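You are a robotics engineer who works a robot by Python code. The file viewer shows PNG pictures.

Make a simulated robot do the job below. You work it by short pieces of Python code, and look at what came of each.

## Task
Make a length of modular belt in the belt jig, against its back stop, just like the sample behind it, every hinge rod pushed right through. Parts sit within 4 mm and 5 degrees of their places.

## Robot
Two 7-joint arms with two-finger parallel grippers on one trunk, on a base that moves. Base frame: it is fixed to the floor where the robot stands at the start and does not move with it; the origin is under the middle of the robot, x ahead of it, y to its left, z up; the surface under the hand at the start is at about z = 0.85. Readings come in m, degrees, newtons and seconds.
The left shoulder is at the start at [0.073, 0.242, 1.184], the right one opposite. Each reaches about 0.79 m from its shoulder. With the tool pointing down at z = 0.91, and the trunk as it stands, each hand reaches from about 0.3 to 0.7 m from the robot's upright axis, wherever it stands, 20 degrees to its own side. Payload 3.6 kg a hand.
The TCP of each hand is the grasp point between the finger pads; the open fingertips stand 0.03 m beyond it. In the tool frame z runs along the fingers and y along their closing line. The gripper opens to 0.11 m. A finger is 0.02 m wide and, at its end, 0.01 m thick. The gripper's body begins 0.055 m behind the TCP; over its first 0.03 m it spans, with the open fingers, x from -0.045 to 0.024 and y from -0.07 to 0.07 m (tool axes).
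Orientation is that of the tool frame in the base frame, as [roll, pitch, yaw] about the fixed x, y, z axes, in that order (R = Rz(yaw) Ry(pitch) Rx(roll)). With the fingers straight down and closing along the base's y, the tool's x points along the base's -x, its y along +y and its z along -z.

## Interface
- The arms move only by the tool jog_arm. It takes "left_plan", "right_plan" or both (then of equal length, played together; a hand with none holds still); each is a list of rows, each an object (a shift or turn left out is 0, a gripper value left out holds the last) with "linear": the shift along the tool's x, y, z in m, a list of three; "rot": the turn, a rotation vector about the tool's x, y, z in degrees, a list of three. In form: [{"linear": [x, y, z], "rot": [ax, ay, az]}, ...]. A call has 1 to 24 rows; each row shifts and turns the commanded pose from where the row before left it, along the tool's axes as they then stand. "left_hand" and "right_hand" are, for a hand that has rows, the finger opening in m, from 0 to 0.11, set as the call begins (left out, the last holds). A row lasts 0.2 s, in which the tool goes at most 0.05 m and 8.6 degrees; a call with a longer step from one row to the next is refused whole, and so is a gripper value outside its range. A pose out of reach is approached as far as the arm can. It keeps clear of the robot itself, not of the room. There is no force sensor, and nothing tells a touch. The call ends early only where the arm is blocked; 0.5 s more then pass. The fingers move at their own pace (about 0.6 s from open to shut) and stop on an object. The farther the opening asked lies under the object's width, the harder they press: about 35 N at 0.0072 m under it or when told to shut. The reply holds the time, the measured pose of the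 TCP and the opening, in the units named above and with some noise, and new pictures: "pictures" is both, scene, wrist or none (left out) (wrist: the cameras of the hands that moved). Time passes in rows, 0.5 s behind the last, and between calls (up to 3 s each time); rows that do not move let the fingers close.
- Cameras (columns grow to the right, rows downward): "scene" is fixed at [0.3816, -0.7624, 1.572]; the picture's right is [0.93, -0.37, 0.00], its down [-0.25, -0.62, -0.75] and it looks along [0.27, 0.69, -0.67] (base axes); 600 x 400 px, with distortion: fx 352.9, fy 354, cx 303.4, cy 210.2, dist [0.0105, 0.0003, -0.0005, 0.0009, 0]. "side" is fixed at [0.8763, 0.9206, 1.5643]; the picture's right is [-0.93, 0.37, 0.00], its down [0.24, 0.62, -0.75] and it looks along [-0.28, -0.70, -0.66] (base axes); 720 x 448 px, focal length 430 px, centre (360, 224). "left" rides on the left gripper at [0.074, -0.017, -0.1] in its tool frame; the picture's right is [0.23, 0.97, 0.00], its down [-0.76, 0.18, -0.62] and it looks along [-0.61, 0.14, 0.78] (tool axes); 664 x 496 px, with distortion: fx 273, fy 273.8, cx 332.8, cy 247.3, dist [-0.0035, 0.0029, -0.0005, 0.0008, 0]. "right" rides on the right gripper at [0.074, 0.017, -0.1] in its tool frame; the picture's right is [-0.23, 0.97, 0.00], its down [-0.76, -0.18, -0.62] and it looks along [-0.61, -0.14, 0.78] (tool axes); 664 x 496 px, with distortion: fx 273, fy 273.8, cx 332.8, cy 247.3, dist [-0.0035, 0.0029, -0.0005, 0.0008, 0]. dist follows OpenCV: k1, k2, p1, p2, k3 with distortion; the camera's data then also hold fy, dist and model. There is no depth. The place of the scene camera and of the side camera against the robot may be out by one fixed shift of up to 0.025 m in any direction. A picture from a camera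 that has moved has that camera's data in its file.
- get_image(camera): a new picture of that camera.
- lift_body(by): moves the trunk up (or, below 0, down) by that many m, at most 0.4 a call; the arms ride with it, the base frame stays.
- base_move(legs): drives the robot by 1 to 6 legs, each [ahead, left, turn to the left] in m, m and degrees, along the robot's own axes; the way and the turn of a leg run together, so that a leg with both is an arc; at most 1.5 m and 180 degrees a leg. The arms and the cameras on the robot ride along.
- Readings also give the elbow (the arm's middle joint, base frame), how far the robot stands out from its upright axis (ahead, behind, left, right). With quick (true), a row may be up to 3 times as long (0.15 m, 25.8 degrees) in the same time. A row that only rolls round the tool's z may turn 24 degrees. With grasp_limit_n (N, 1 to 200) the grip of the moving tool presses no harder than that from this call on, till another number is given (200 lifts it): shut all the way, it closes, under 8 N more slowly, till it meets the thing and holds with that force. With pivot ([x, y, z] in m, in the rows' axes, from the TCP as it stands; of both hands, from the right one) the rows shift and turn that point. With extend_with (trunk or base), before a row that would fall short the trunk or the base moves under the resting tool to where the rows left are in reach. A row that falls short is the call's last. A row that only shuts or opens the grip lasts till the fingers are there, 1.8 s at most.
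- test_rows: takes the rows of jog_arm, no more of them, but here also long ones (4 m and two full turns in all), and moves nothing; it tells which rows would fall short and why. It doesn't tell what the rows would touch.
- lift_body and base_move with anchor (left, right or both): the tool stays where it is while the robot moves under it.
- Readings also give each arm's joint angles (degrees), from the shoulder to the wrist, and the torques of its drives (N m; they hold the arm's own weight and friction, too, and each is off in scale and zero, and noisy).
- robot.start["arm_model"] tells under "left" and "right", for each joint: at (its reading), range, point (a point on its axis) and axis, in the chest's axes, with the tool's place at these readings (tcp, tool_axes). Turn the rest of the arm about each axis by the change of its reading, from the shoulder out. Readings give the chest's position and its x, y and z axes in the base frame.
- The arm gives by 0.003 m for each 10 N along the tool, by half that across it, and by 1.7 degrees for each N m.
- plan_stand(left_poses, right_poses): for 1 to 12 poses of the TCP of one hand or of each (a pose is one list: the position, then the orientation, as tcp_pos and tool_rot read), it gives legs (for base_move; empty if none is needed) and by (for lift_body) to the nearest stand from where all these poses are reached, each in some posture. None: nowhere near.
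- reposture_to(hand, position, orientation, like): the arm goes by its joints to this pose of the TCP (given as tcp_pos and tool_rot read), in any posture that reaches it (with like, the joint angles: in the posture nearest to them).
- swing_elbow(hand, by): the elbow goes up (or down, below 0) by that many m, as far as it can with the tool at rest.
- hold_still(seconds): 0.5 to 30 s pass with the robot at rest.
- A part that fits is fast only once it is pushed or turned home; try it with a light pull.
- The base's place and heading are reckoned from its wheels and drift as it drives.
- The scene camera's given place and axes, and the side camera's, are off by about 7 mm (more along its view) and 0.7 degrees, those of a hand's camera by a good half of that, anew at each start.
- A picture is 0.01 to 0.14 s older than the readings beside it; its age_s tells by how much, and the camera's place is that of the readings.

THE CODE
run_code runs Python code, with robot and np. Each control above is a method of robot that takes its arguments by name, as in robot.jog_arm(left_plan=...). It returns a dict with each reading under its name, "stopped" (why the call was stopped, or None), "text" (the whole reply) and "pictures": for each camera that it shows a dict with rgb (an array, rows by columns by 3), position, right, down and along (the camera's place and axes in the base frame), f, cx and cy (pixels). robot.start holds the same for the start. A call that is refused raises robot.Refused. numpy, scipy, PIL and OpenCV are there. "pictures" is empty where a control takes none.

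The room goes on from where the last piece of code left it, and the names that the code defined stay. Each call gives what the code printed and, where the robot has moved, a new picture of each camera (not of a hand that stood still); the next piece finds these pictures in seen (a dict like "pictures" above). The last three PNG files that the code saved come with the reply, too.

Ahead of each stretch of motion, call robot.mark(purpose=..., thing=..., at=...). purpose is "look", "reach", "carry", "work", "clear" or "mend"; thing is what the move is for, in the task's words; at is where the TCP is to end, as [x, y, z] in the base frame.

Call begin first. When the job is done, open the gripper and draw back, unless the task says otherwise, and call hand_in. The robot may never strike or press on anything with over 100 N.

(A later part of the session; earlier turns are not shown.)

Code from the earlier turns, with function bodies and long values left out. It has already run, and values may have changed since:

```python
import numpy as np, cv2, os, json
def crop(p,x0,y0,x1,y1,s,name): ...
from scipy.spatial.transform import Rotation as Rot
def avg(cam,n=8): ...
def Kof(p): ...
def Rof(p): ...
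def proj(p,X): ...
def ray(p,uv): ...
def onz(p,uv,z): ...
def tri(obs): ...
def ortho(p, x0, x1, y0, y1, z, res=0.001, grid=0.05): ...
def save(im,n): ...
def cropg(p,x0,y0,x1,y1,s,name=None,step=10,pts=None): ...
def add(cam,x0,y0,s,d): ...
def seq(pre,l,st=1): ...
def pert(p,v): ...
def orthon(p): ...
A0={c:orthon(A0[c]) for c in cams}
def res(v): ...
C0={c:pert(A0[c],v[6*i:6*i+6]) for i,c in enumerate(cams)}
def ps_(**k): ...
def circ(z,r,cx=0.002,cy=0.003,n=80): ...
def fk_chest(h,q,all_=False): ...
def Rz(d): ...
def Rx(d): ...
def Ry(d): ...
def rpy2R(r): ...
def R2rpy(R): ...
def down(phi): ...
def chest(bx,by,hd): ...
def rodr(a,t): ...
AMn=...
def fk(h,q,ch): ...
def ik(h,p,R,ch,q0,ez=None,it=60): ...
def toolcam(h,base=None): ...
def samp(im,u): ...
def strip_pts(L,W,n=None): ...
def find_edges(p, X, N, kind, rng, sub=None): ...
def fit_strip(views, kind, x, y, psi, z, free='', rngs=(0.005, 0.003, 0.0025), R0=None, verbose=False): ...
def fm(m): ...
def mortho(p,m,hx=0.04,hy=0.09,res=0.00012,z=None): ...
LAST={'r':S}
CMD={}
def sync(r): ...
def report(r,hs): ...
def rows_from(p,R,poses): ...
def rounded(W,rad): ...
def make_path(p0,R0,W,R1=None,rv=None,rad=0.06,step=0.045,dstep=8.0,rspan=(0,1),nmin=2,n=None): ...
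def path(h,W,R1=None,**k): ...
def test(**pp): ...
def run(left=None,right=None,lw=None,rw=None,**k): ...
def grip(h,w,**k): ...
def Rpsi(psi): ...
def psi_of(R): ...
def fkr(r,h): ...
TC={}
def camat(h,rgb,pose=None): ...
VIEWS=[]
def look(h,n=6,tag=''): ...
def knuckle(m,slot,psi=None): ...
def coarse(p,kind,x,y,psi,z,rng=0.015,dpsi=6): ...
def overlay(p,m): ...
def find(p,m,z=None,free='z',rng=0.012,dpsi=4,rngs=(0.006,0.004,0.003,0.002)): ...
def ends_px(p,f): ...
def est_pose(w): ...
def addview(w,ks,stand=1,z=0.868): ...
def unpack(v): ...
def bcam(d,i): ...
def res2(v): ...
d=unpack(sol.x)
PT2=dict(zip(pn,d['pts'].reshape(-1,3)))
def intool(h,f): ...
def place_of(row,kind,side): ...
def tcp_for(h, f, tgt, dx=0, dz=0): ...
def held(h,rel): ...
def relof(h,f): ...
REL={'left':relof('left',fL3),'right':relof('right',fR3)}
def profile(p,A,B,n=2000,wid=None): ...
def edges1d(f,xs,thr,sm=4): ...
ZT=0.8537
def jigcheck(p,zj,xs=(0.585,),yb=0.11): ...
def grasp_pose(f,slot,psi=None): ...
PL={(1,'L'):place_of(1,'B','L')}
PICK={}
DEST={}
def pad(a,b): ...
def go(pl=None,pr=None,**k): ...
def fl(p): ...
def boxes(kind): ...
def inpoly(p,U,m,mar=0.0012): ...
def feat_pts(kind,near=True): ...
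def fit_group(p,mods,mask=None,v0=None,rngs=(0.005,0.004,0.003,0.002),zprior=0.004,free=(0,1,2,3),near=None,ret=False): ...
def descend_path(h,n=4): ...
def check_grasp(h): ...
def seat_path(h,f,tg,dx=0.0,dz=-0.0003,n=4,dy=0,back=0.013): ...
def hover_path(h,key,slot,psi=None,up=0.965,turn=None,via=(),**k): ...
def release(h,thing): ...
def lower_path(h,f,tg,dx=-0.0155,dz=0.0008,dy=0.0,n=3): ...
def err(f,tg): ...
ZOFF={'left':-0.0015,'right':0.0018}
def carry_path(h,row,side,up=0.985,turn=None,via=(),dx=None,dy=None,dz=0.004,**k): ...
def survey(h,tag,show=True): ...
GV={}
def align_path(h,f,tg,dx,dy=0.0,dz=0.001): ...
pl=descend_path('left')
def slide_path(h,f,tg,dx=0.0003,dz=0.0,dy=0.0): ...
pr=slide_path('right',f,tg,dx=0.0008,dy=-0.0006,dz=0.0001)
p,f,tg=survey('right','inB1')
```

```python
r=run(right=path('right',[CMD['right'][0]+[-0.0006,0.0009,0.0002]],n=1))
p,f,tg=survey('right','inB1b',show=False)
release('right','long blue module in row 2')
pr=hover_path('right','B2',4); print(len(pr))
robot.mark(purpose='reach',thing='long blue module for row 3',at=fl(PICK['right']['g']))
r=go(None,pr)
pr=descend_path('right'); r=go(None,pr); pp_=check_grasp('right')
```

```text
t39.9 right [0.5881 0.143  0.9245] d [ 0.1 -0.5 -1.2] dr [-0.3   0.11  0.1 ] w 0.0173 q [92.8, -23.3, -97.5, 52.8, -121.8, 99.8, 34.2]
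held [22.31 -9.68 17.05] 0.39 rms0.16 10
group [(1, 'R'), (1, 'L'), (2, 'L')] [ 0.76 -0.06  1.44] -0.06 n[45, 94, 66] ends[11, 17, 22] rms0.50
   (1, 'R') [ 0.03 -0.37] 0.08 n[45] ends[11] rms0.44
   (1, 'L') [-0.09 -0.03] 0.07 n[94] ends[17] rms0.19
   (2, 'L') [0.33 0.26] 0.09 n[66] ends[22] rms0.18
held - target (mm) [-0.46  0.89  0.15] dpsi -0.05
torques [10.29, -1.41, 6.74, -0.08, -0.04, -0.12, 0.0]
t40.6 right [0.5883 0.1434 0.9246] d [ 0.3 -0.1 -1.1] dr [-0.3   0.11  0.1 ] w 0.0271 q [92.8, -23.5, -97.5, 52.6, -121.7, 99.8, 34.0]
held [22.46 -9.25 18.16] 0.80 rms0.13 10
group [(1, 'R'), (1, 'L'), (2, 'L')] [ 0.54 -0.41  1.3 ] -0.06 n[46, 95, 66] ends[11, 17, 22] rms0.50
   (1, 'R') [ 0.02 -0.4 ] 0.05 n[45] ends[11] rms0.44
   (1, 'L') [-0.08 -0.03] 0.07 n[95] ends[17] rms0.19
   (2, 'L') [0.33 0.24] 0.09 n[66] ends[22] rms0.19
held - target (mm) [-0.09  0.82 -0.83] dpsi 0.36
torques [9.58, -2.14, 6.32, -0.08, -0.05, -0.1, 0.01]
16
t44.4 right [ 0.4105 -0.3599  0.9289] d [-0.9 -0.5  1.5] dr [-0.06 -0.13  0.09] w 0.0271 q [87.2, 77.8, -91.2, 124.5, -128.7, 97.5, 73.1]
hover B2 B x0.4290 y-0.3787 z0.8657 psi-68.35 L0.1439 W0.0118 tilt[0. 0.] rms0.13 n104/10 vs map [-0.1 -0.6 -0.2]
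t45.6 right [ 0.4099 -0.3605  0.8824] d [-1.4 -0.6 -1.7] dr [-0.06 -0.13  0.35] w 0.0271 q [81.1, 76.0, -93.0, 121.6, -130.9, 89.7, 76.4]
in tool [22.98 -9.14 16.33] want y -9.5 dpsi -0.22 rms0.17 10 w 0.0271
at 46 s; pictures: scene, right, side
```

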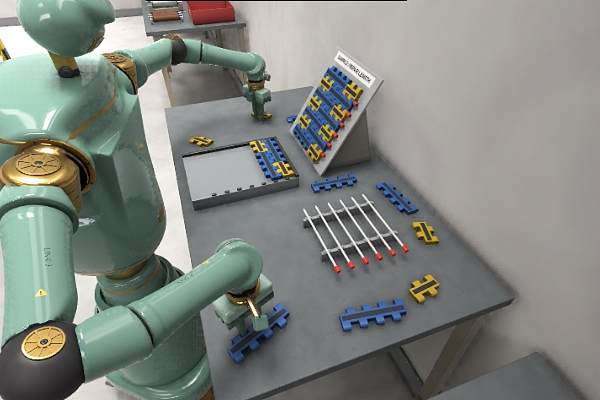

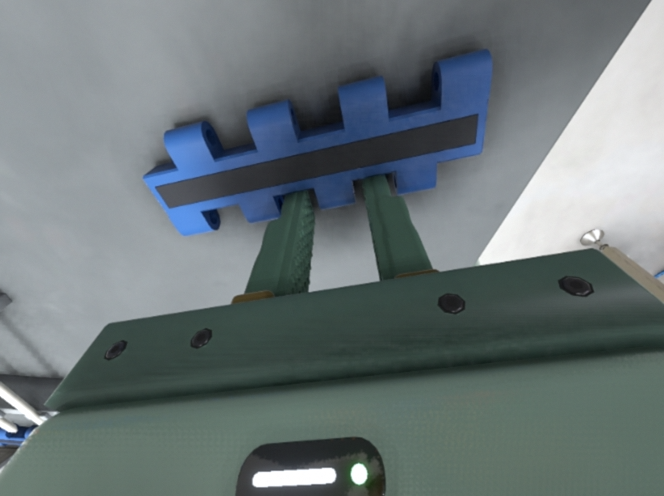

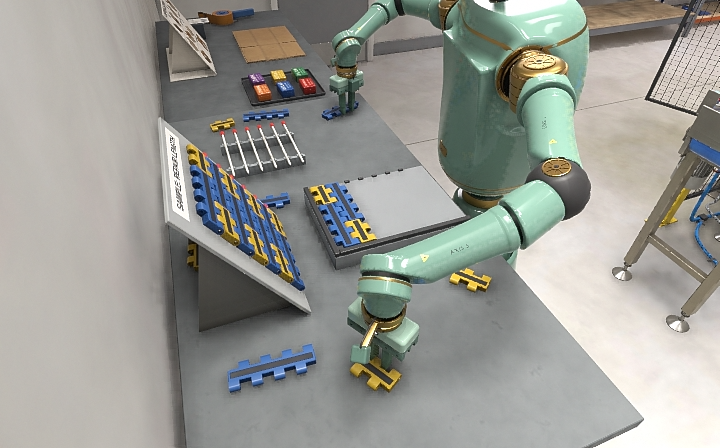

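```python
r=grip('right',0.009); pp_=check_grasp('right')
pr=carry_path('right',3,'L'); print(len(pr)); test(right=pr[1::2]+[pr[-1],(pr[-1][0]+[0.02,0.005,-0.004],pr[-1][1])])
ch=(Rot.from_matrix(np.array(r['chest axes']).T).as_matrix(),np.array(r['chest position']))
for xy in((0.551,0.219),(0.513,0.143),(0.588,0.143)):
  for ez in(1.05,1.1,1.15,1.2,1.25):
    q,e,el=ik('right',np.array([*xy,0.925]),Rpsi(0),ch,[92,-20,-97,55,-121,100,35],ez); print(xy,ez,np.round(q,1),round(e,4),el)
```

```text
t46.1 right [ 0.4119 -0.3613  0.8833] d [ 0.6 -1.4 -0.8] dr [-0.02 -0.22 -0.15] w 0.0169 q [81.1, 75.9, -92.9, 121.5, -130.8, 89.8, 76.8]
in tool [22.75 -9.49 16.82] want y -9.5 dpsi 0.02 rms0.16 10 w 0.0169
21
test: right hand would fall short: row 10, 11, 12 (row 10: joint 2 at its end (1 is at the shoulder); short by 0.049 m and 0.0 degrees; no clear posture reaches the last pose from here; it does with the base 0.071 m ahead and 0.071 to the left; it does with the tool turned by [30.0, 0.0, 0.0] degrees about the base axes; with extend_with the robot looks for a place from which the rows are in reach)
(0.551, 0.219) 1.05 [ 56.1 -48.7 -34.4  40.4 132.3 131.   -3.4] 0.0004 [0.3455 0.0185 1.073 ]
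(0.551, 0.219) 1.1 [  73.4  -39.1  -68.7   39.8 -171.7  119.4   19.3] 0.0 [ 0.3874 -0.0192  1.1   ]
(0.551, 0.219) 1.15 [  90.6  -37.5  -98.    39.8 -122.3  100.1   34.3] 0.0 [ 0.4045 -0.0281  1.15  ]
(0.551, 0.219) 1.2 [ 107.1  -43.  -127.9   39.8  -73.4   81.9   36.7] 0.0 [ 0.3944 -0.009   1.2   ]
(0.551, 0.219) 1.25 [ 120.6  -55.  -161.5   40.5  -20.2   72.8   24. ] 0.0005 [0.3586 0.0313 1.2246]
(0.513, 0.143) 1.05 [  68.7  -18.4  -73.7   77.3 -175.1  135.1   23.2] 0.0 [ 0.4109 -0.1199  1.05  ]
(0.513, 0.143) 1.1 [  81.   -16.3  -86.    77.3 -147.3  116.4   40.5] 0.0 [ 0.4332 -0.1348  1.1   ]
(0.513, 0.143) 1.15 [  92.1  -16.6  -97.1   77.3 -125.8  100.5   50.7] 0.0 [ 0.4434 -0.1357  1.15  ]
(0.513, 0.143) 1.2 [ 103.1  -18.9 -108.1   77.3 -105.7   85.4   56.5] 0.0 [ 0.443  -0.1246  1.2   ]
(0.513, 0.143) 1.25 [ 115.   -23.9 -120.    77.3  -82.9   69.9   57.7] 0.0 [ 0.4302 -0.0992  1.25  ]
(0.588, 0.143) 1.05 [ 61.7 -32.1 -47.1  52.8 149.9 138.8  -6.6] 0.0 [ 0.3859 -0.0536  1.05  ]
(0.588, 0.143) 1.1 [  78.8  -23.9  -76.2   52.8 -157.1  117.7   20.8] 0.0 [ 0.4234 -0.0946  1.1   ]
(0.588, 0.143) 1.15 [  91.7  -23.2  -96.4   52.8 -123.5  100.2   32.8] 0.0 [ 0.4355 -0.1004  1.15  ]
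(0.588, 0.143) 1.2 [ 104.3  -26.6 -116.7   52.8  -91.2   83.7   37.3] 0.0 [ 0.4327 -0.0859  1.2   ]
(0.588, 0.143) 1.25 [ 120.5  -38.9 -147.6   52.8  -39.    66.6   27.4] 0.0 [ 0.4015 -0.0323  1.25  ]
at 46 s; pictures: scene, right, side
```

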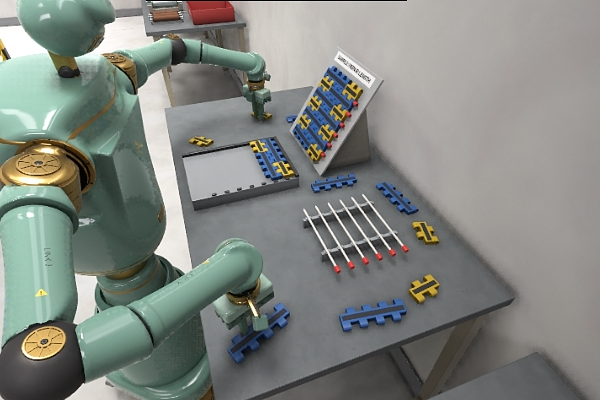

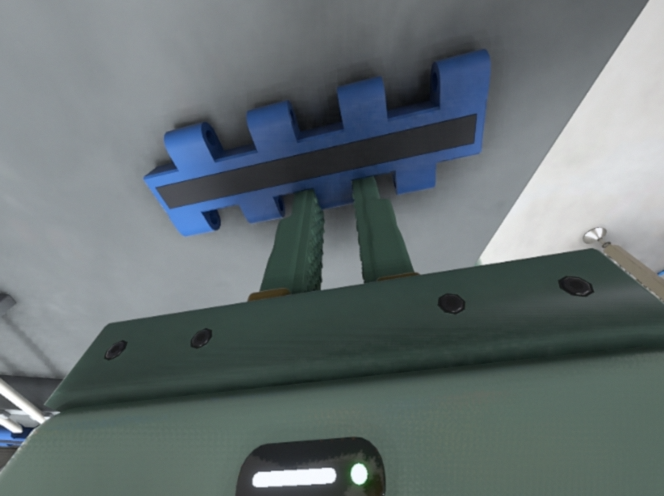

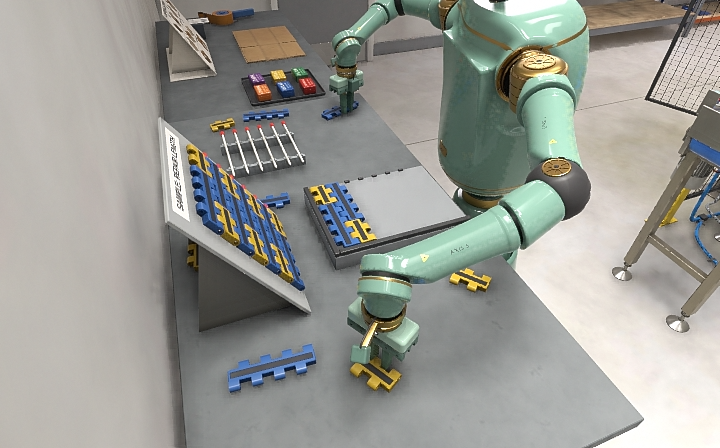

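```python
pl=carry_path('left',3,'R'); print(len(pl))
robot.mark(purpose='carry',thing='short yellow module to row 3 of the belt jig',at=fl(DEST['left'][2]))
r=go(pl,None)
p,f,tg=survey('left','preYc')
```

```text
18
t50.2 left [0.5267 0.1088 0.9293] d [-1.1 -1.4  1.4] dr [-0.1   0.2   0.37] w 0.017 q [94.2, 38.5, -98.0, 122.2, 112.1, -99.4, -52.2]
held [24.86 -9.43 18.29] -0.27 rms0.10 10
group [(2, 'R'), (2, 'L')] [ 0.87  1.29 -1.13] -0.09 n[31, 0] ends[18, 0] rms0.11
   (2, 'R') [ 0. -0.] -0.00 n[31] ends[18] rms0.10
   (2, 'L') [0. 0.] 0.00 n[0] ends[0] rms0.00
held - target (mm) [-19.82   3.54   3.65] dpsi 0.13
torques [13.71, 0.14, 6.69, 0.4, -0.04, -0.07, 0.03]
at 50 s; pictures: scene, left, side, a.png
```

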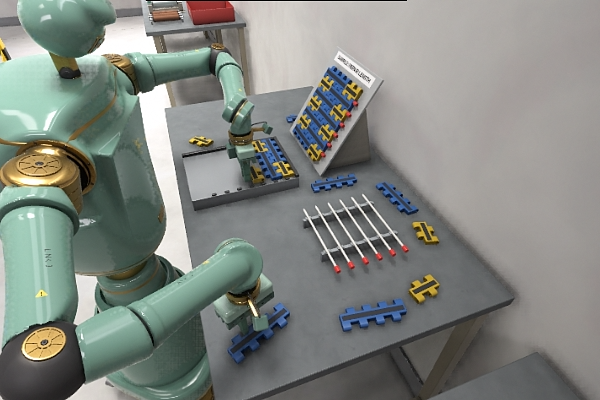

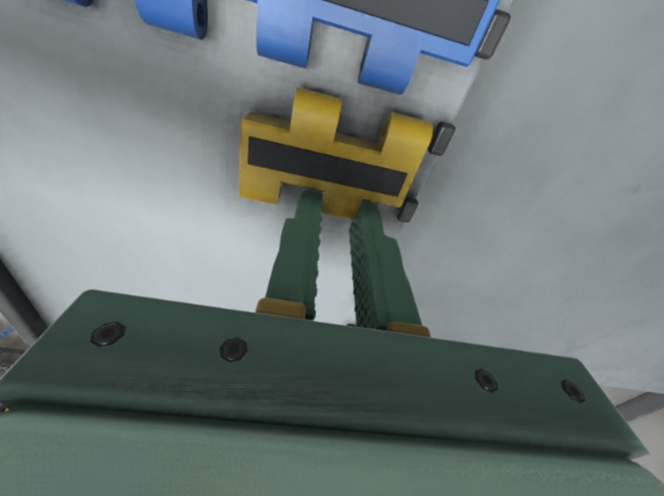

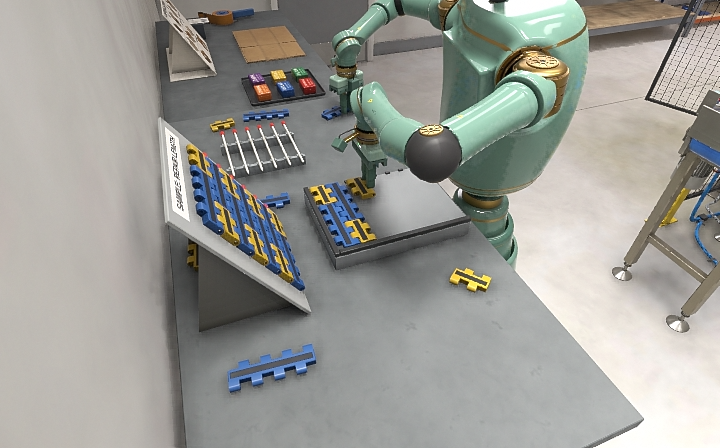

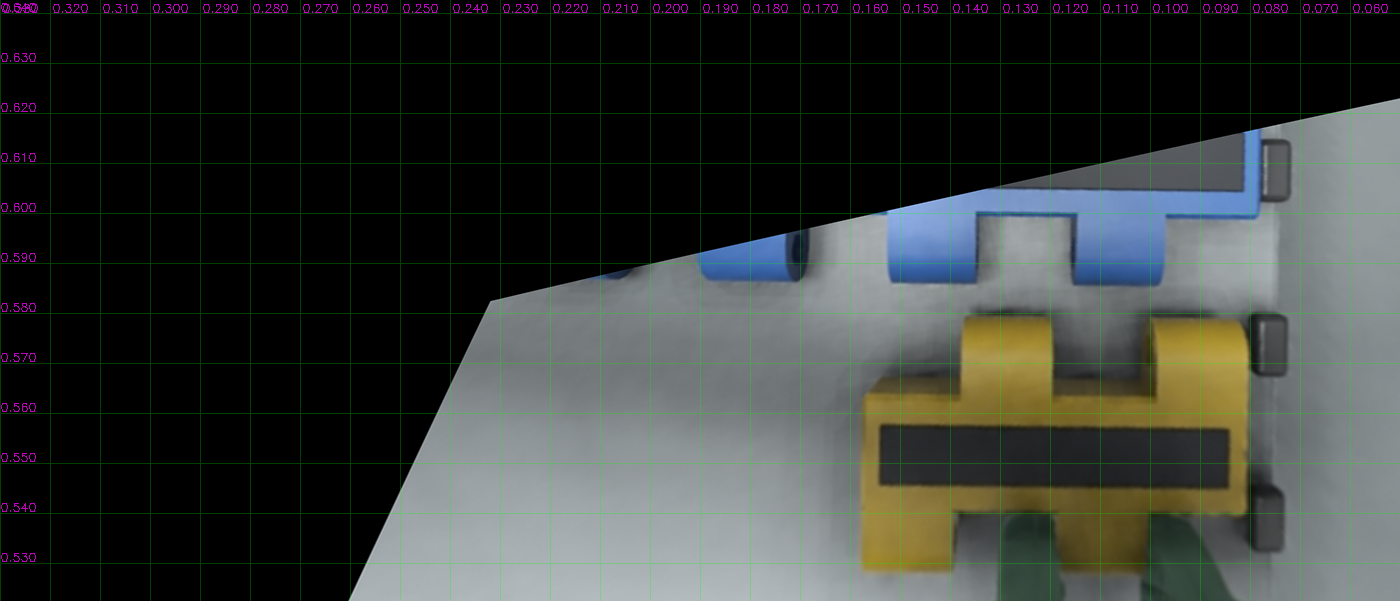

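```python
def seat(h,f,tg,dy=0.0,short=-0.0148,dx=0.0003,dz=0.0,tol=0.0008,tag=''):
    r=run(**{h:align_path(h,f,tg,short,dy=dy,dz=dz+0.001)})
    p,f,tg=survey(h,'low'+tag); e=err(f,tg)
    if abs(e[1]-dy)<tol and abs(f['psi']-tg['psi'])<0.8:
        r=run(**{h:slide_path(h,f,tg,dx=dx,dy=dy,dz=dz)}); p,f,tg=survey(h,'in'+tag)
    else: print('NOT SLID')
    return p,f,tg
p,f,tg=seat('left',f,tg,dy=-0.0005,tag='Yc')
```

```text
t51.1 left [0.532  0.1054 0.9267] d [-0.8 -0.7  1.4] dr [-0.1  0.3 -0.1] w 0.017 q [93.7, 37.9, -97.8, 120.5, 112.1, -99.3, -53.8]
held [24.87 -9.43 18.29] -0.27 rms0.10 10
group [(2, 'R'), (2, 'L')] [-0.44  1.03 -1.44] 0.35 n[46, 0] ends[22, 0] rms0.18
   (2, 'R') [-0.  0.] 0.00 n[46] ends[22] rms0.18
   (2, 'L') [0. 0.] 0.00 n[0] ends[0] rms0.00
held - target (mm) [-13.78   0.17   1.32] dpsi -0.45
torques [13.32, 0.6, 7.09, -0.42, -0.09, -0.08, -0.02]
t52.4 left [0.5477 0.1034 0.9265] d [ 0.8 -1.8  2.6] dr [-0.1   0.3   0.25] w 0.017 q [93.4, 37.5, -97.3, 117.4, 112.3, -99.3, -56.0]
held [24.86 -9.43 18.29] -0.27 rms0.09 10
group [(2, 'R'), (2, 'L')] [-0.2   1.65 -1.06] 0.33 n[83, 0] ends[20, 0] rms0.22
   (2, 'R') [-0.  0.] 0.00 n[83] ends[20] rms0.22
   (2, 'L') [0. 0.] 0.00 n[0] ends[0] rms0.00
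held - target (mm) [ 0.08 -1.13 -0.38] dpsi 0.02
torques [13.98, 0.19, 6.8, 0.39, -0.01, -0.08, -0.01]
at 52 s; pictures: scene, left, side, a.png
```

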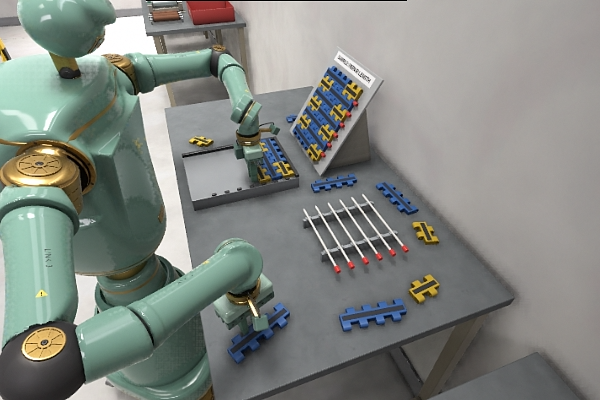

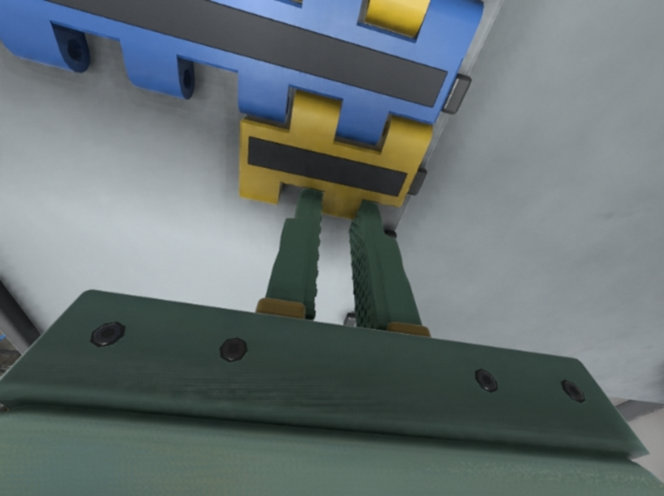

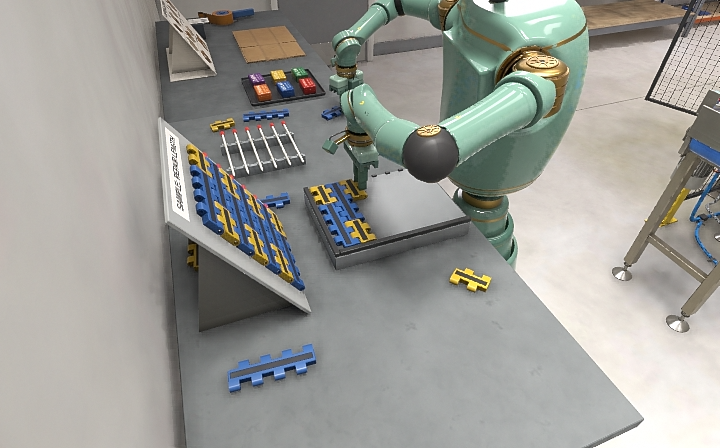

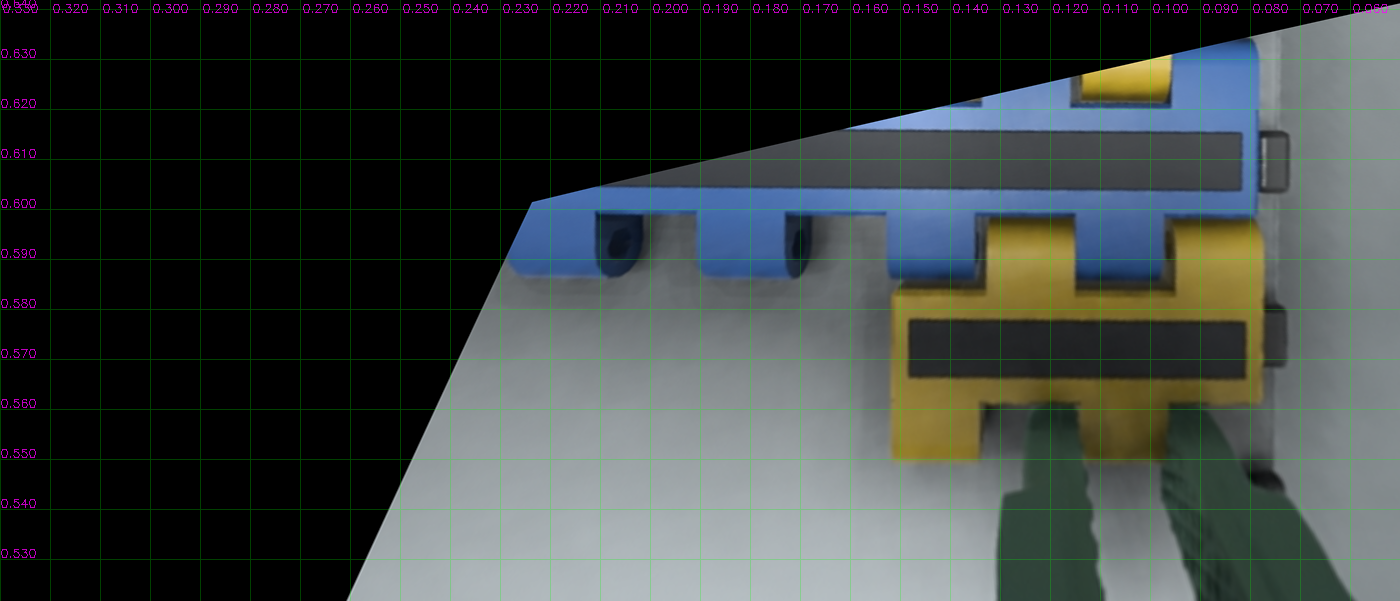

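```python
release('left','short yellow module in row 3')
print({k:PT2[k] for k in('bdBL','bdBR','bdTL','bdTR')})
pl=hover_path('left','Bd',0,via=[[0.66,0.41,0.985]]); print(len(pl),PICK['left']['g'])
robot.mark(purpose='reach',thing='long blue module for row 4',at=fl(PICK['left']['g']))
r=go(pl,None)
pl=descend_path('left'); test(left=pl)
```

```text
t53.0 left [0.5458 0.1038 0.9246] d [-1.1 -1.4  0.7] dr [-0.1   0.3   0.25] w 0.027 q [93.3, 37.5, -97.3, 117.5, 112.2, -99.2, -56.0]
held [25.37 -9.23 17.82] -0.30 rms0.10 10
group [(2, 'R'), (2, 'L')] [ 0.32  1.41 -0.56] 0.33 n[81, 0] ends[20, 0] rms0.23
   (2, 'R') [-0.  0.] 0.00 n[81] ends[20] rms0.23
   (2, 'L') [0. 0.] 0.00 n[0] ends[0] rms0.00
held - target (mm) [ 0.05 -1.09 -0.42] dpsi -0.01
torques [14.03, 0.24, 6.51, 0.2, 0.04, -0.1, -0.01]
{'bdBL': array([0.7707, 0.4048, 0.8615]), 'bdBR': array([0.7692, 0.0885, 0.8628]), 'bdTL': array([0.9565, 0.4052, 1.1548]), 'bdTR': array([0.9515, 0.0861, 1.1568])}
15 [0.7995 0.4758 0.8854]
t56.6 left [0.8009 0.478  0.9271] d [ 1.4  2.2 -0.3] dr [-0.19  0.12 -0.09] w 0.027 q [91.4, 45.8, -92.7, 29.6, 124.8, -98.6, -68.4]
hover Bd B x0.8669 y0.4920 z0.8677 psi84.95 L0.1439 W0.0118 tilt[0. 0.] rms0.10 n104/10 vs map [-0.9 -2.1 -0.1]
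test: every row is in reach
at 57 s; pictures: scene, left, side
```

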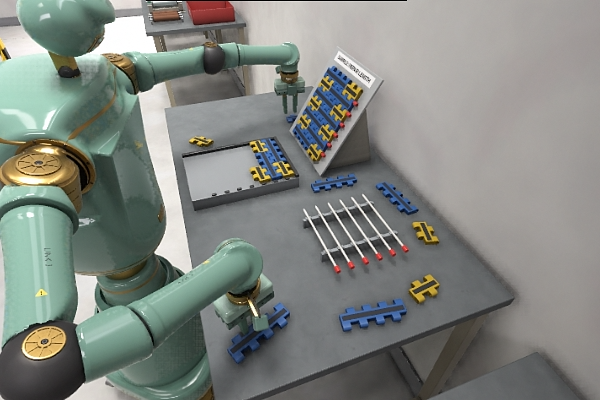

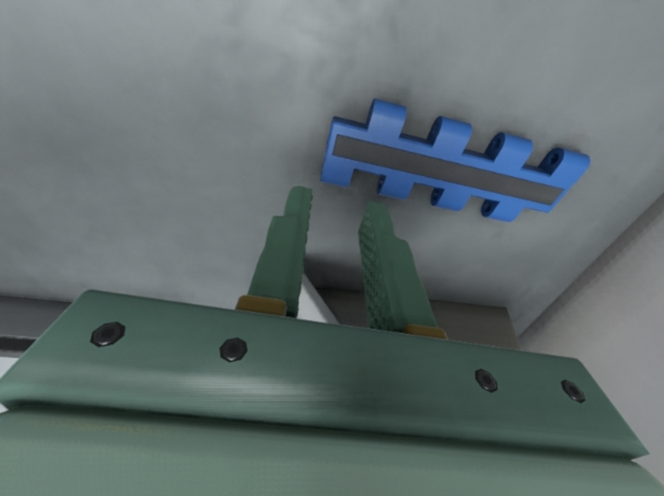

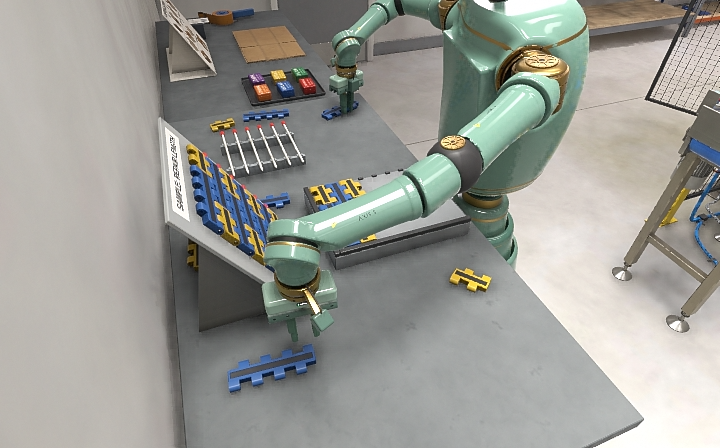

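```python
wv=VIEWS[-1]; pv=camat('left',wv['rgb'],est_pose(wv))
r=go(pl,None); pp_=check_grasp('left')
save(ortho(pv,0.75,1.12,0.25,0.62,ZT,0.0004,0.02),'a.png')
cropg(pv,420,130,664,380,4,'b.png',20);
```

```text
t58.1 left [0.7995 0.4757 0.8853] d [ 1.   1.7 -0.8] dr [-0.19  0.12  0.05] w 0.027 q [86.2, 42.7, -91.2, 24.4, 123.2, -93.4, -73.1]
in tool [24.92 66.97 17.15] want y 66.5 dpsi -0.13 rms0.12 10 w 0.027
at 58 s; pictures: scene, left, side, a.png, b.png
```

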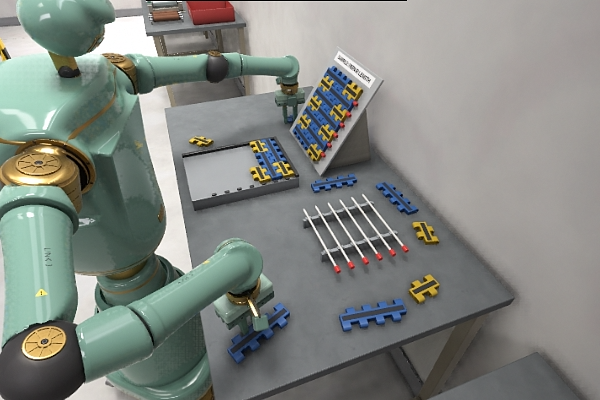

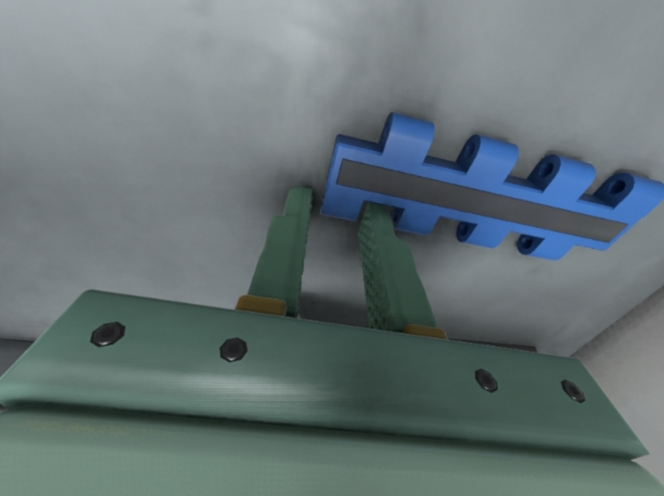

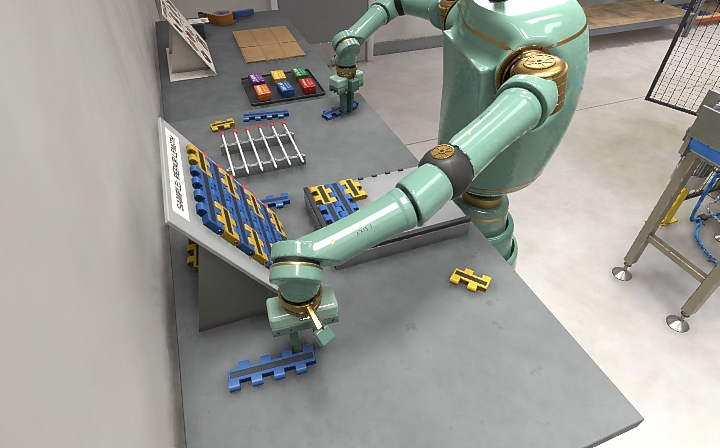

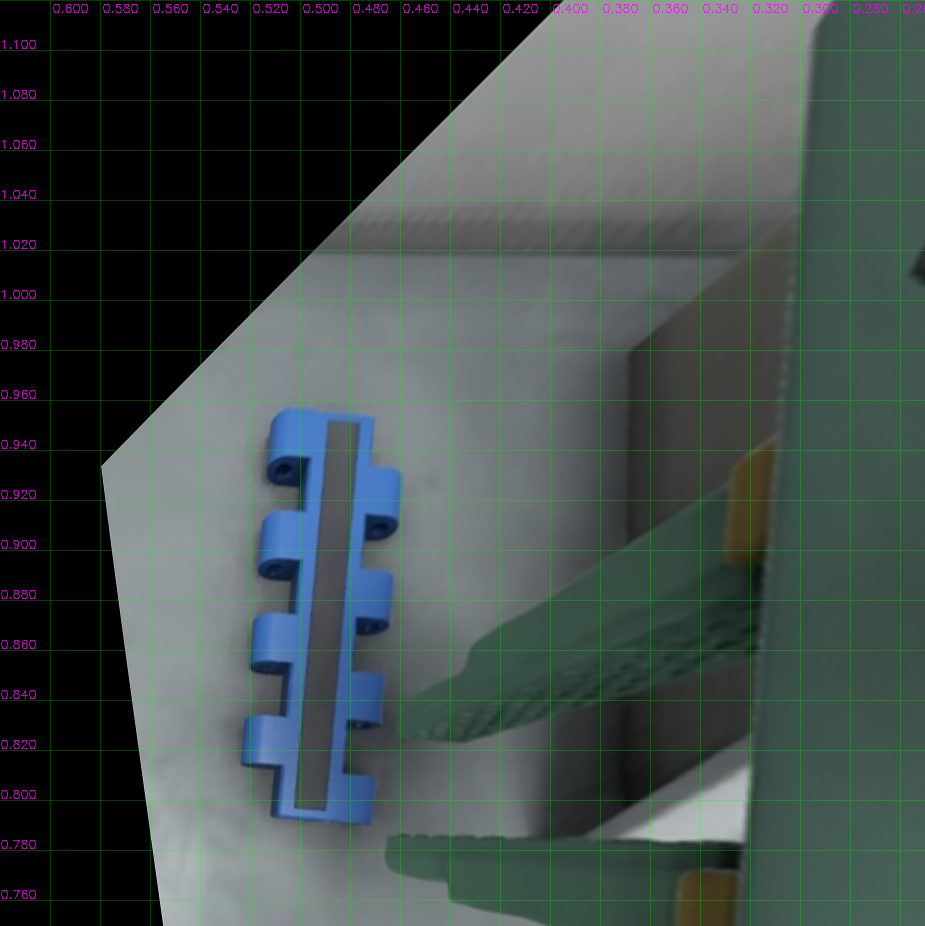

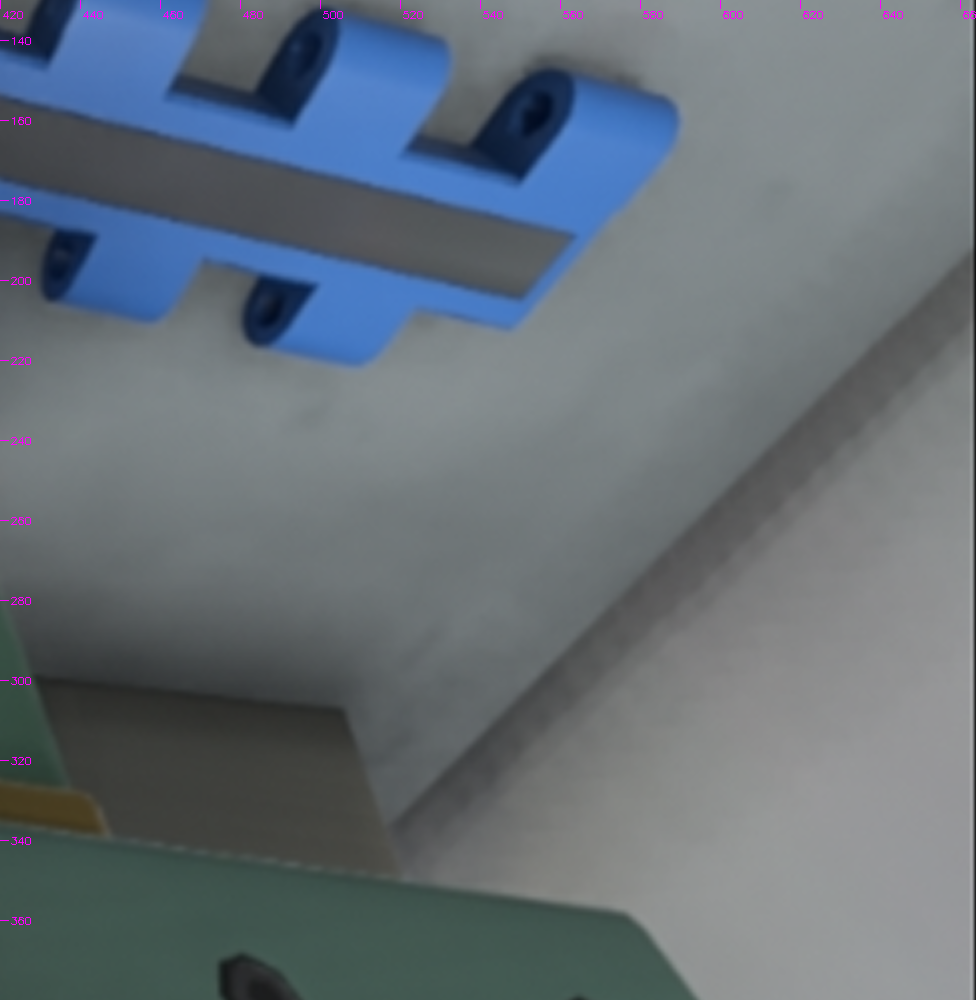

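```python
r=grip('left',0.009); pp_=check_grasp('left')
p0=CMD['left'][0]; q0=CMD['right'][0]
pl=path('left',[[p0[0]-0.005,p0[1],0.99],[0.42,0.49,0.99]],Rpsi(10),rad=0.05,step=0.036,rspan=(0.38,1.0))
pr=path('right',[[q0[0],q0[1],0.99],[0.46,-0.23,0.99]],Rpsi(-58),rad=0.05,step=0.036,rspan=(0.3,1.0)); print(len(pl),len(pr))
robot.mark(purpose='carry',thing='two long blue modules toward the belt jig',at=fl(pl[-1][0]))
r=go(pl,pr)
for h in('left','right'):
    pv=look(h,tag='lifted'); print(h,fm(find(pv,held(h,REL[h]),free='zt',rng=0.005)))
```

```text
t58.6 left [0.8    0.4757 0.8858] d [ 1.5  1.7 -0.3] dr [-0.19  0.12  0.05] w 0.0171 q [86.3, 42.5, -91.1, 23.8, 123.2, -93.5, -73.3]
in tool [24.48 66.5  17.73] want y 66.5 dpsi -0.26 rms0.14 10 w 0.0171
16 8
t62.8 left [0.42   0.4857 0.9881] d [ 0.  -4.3 -1.9] dr [-0.3  -0.05  0.1 ] w 0.0171 q [110.1, 126.1, -97.0, 138.4, 127.9, -119.2, -104.2]
t62.8 right [ 0.4588 -0.2299  0.9897] d [-1.2  0.1 -0.3] dr [0.08 0.05 0.1 ] w 0.0169 q [96.6, 54.2, -88.6, 125.8, -126.5, 110.2, 81.1]
left B x0.4558 y0.4287 z0.9725 psi9.64 L0.1439 W0.0118 tilt[0.2 0.8] rms0.07 n104/10
right B x0.4803 y-0.2442 z0.9732 psi-57.84 L0.1439 W0.0118 tilt[-0.3  1.7] rms0.08 n104/10
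at 63 s; pictures: scene, right, left, side
```

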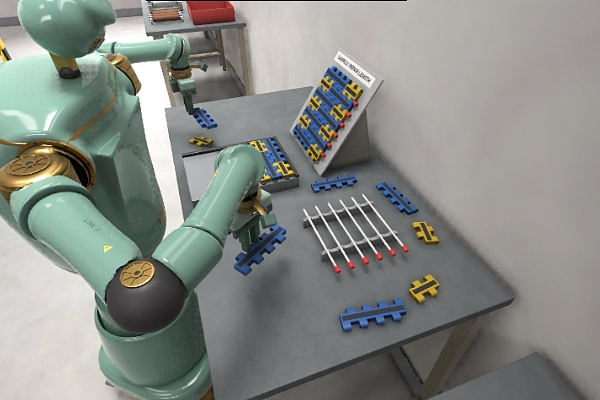

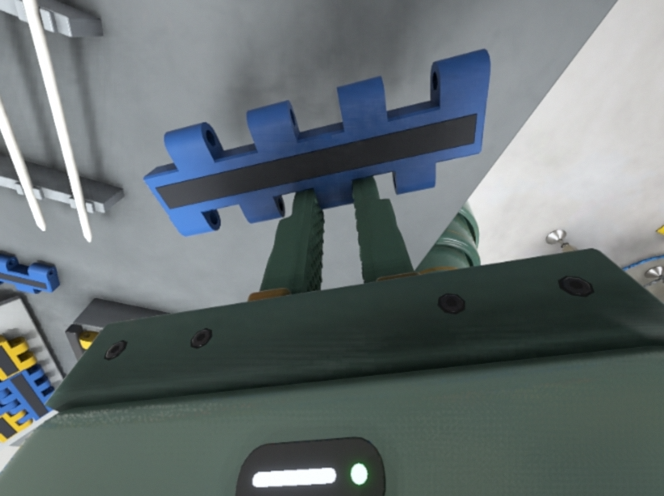

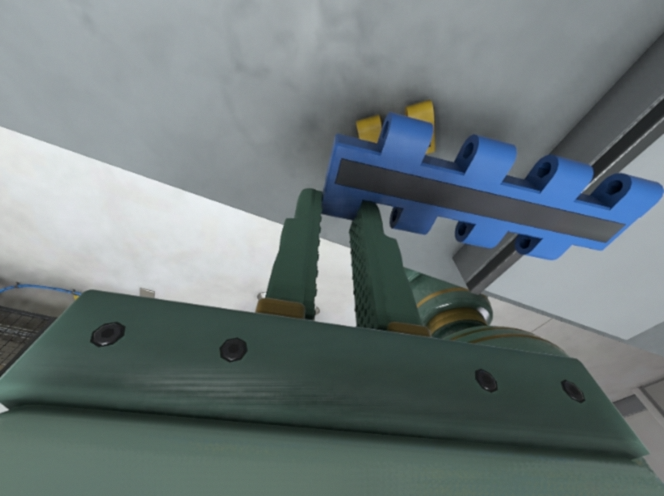

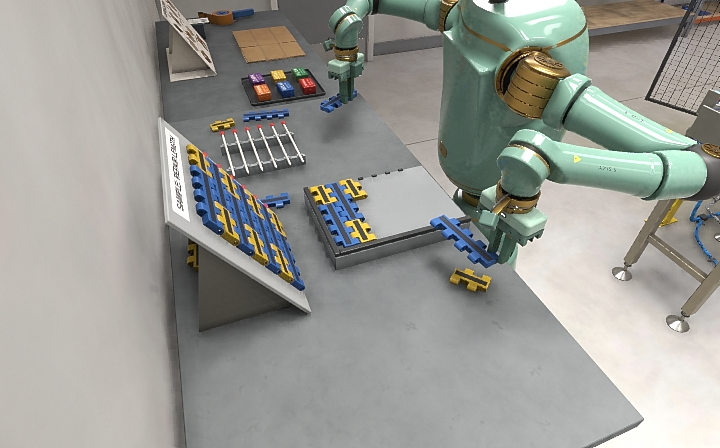

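```python
zt=0.8555
print('right plate',onz(C0['scene'],[(280+720/8,40+955/8),(280+375/8,40+1030/8)],zt))
print('left plate',onz(C0['side'],[(150+245/5,110+1106/5),(150+705/5,110+980/5)],zt))
def ony(p,uv,y):
    v=ray(p,uv); t=(y-p['position'][1])/v[:,1]; return p['position']+v*t[:,None]
print('left edge',ony(C0['side'],[(198.8,330),(198.6,246)],0.369)); print('right edge',ony(C0['scene'],[(370,159),(365.2,108.2)],0.121))
pc=dict(C0['side']); pc['rgb']=np.clip((A0['side']['rgb']/255.)**0.6*255*1.1,0,255).astype(np.uint8)
im=ortho(pc,0.92,1.04,0.08,0.26,0.8688,0.00015,0.01); save(im,'a.png')
print('wall',onz(C0['side'],[(150+148/8,200+220/8),(150+222/8,200+1150/8)],zt))
def best_ik(h,p,R,ch,q0):
    b=None
    for ez in(1.05,1.1,1.15,1.2,1.25):
        q,e,el=ik(h,np.array(p),R,ch,q0,ez); rg=AMn[h]['rg']; mg=np.minimum(q-rg[:,0],rg[:,1]-q).min()-1000*e
        if b is None or mg>b[0]: b=(mg,q,e,ez)
    return b
for bx,by,hd in((0.14,-0.13,45),(0.14,-0.10,50)):
    ch=chest(bx,by,hd); print(bx,by,hd)
    for nm,h,p,ps in(('3L','right',(0.551,0.219,.925),0),('6L','right',(0.41,0.258,.925),0),('7L','right',(0.37,0.22,.925),0),('7R','right',(0.37,0.106,.925),0),('B5','right',(0.918,-0.108,.885),180),('Y3','right',(0.91,-0.26,.885),-17),('Y2','right',(0.812,-0.389,.885),-83),('B3','right',(0.68,-0.453,.885),81),('B4','right',(0.75,0.017,.885),86),('rod6','right',(0.833,-0.31,.91),90),('4R','left',(0.512,0.219,.925),0),('4L','left',(0.513,0.257,.925),0),('Ya','left',(0.422,0.425,.885),38),('anch','left',(0.42,0.49,.99),10)):
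        q0=[90,30,-95,80,-125,100,50] if h=='right' else [90,30,-95,80,115,-100,-80]
        mg,q,e,ez=best_ik(h,p,Rpsi(ps),ch,q0); print('  ',nm,round(mg),np.round(q),round(e,4),ez)
```

```text
right plate [[0.9745 0.1199 0.8555]
 [0.8091 0.1229 0.8555]]
left plate [[0.9794 0.3674 0.8555]
 [0.8025 0.3729 0.8555]]
left edge [[0.9787 0.369  0.8611]
 [0.9319 0.369  1.0653]]
right edge [[0.975  0.121  0.8563]
 [0.9293 0.121  1.056 ]]
wall [[1.0149 0.0402 0.8555]
 [1.0187 0.3813 0.8555]]
0.14 -0.13 45
   3L 36 [  93.   13.  -94.   76. -125.  100.   77.] 0.0 1.15
   6L 19 [  93.   -4.  -96.   74. -125.  100.   93.] 0.0 1.15
   7L 21 [  93.   -2.  -96.   87. -127.  101.  104.] 0.0 1.15
   7R 27 [  93.   12.  -99.  117. -131.  101.  120.] 0.0 1.15
   B5 21 [ 64.  26.  16.  41. 137. 125. 151.] 0.0 1.05
   Y3 53 [  83.   72.  -91.   56. -111.   89.   19.] 0.0 1.15
   Y2 47 [  66.  100.  -85.   85. -102.   75.   90.] 0.0 1.2
   B3 24 [  70.  123. -101.  110. -102.   61.  -68.] 0.0 1.25
   B4 44 [  91.   50.  -98.   85. -120.   90.  -32.] 0.0 1.15
   rod6 52 [  12.   95.  -25.   85. -106.   82.  -76.] 0.0 1.2
   4R 29 [  93.    6.  -95.   75.  117. -100. -124.] 0.0 1.15
   4L 31 [  93.    8.  -94.   71.  117. -100. -130.] 0.0 1.15
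   Ya 49 [  81.   26.  -79.   67.  107. -105. -114.] 0.0 1.1
   anch 25 [  90.   24.  -71.   53.  116. -121. -147.] 0.0 1.15
0.14 -0.1 50
   3L 37 [ 103.   25. -110.   92. -111.   86.   90.] 0.0 1.2
   6L 31 [  93.    8.  -96.   90. -127.  101.  102.] 0.0 1.15
   7L 31 [  93.    8.  -97.  101. -128.  101.  113.] 0.0 1.15
   7R 15 [  82.   21.  -90.  129. -144.  116.  118.] 0.0 1.1
   B5 3 [  87.   65.  -96.   53. -110.   88. -169.] 0.0 1.15
   Y3 52 [  59.   82.  -66.   59. -112.   89.   16.] 0.0 1.15
   Y2 38 [ 40. 109. -79.  82. -77.  58.  82.] 0.0 1.25
   B3 15 [  75.  132. -108.  105.  -98.   61.  -79.] 0.0 1.25
   B4 41 [  87.   65.  -95.   95. -123.   90.  -31.] 0.0 1.15
   rod6 44 [  75.  103.  -89.   85. -106.   82.  -82.] 0.0 1.2
   4R 19 [  93.   -4.  -95.   70.  117. -100. -124.] 0.0 1.15
   4L 21 [  93.   -2.  -95.   66.  117. -100. -130.] 0.0 1.15
   Ya 41 [  82.   18.  -81.   66.  107. -105. -112.] 0.0 1.1
   anch 27 [  90.   16.  -72.   52.  115. -121. -145.] 0.0 1.15
at 63 s; pictures: a.png
```

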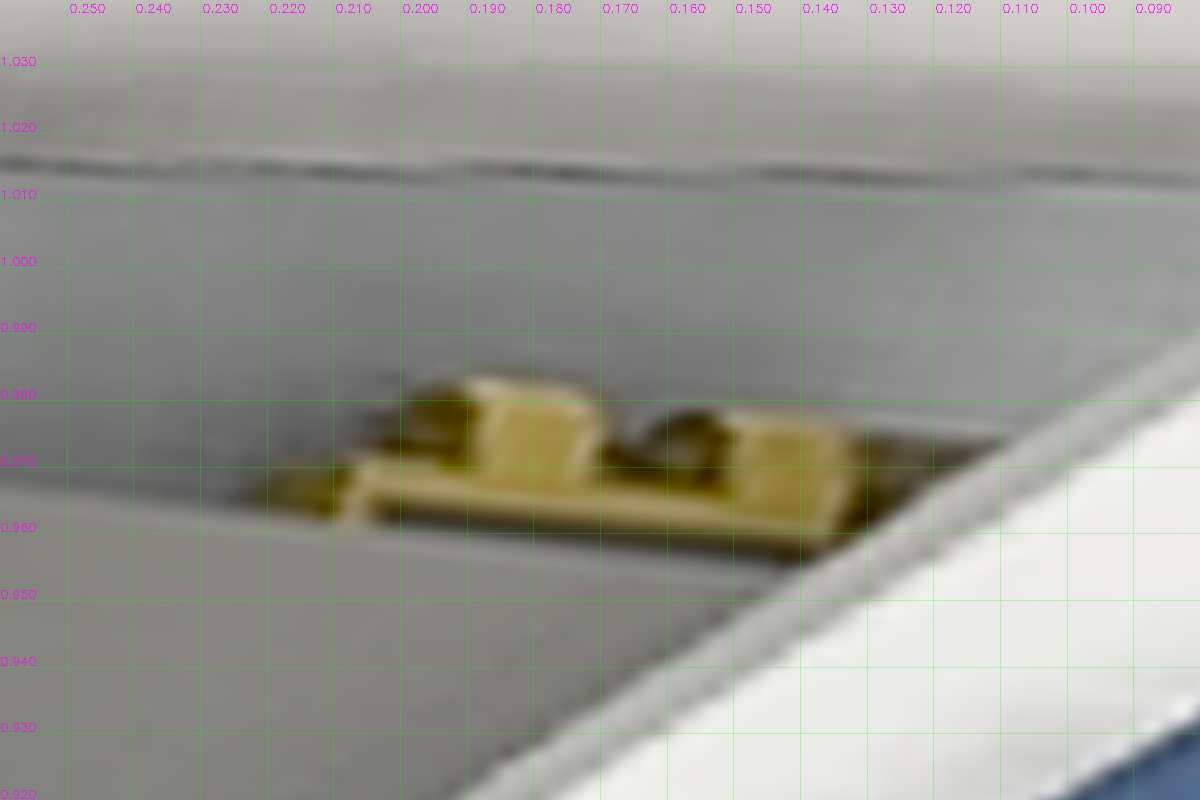

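```python
pL0=bcam(d,2); pL0['rgb']=A0['left']['rgb']
cropg(pL0,520,220,664,330,7,'a.png',10)
w=VIEWS[0]; pL1=camat('left',w['rgb'],est_pose(w)); cropg(pL1,500,170,664,360,6,'b.png',10)
ps_=look('side',12)
T,Rt=CMD['left']; T=np.array(LAST['r']['left_tcp_pos'])
pts=np.array([TC['left']['position'],[0,0,0.0265],[0,0,-0.055],[0.024,0.07,-0.055],[0.024,-0.07,-0.055],[-0.045,-0.07,-0.055],[0,0,-0.19],[0.1,-0.017,-0.1]])@Rt.T+T
cropg(ps_,440,130,600,280,7,'c.png',10,proj(ps_,pts));
```

```text
at 63 s; pictures: a.png, b.png, c.png
```

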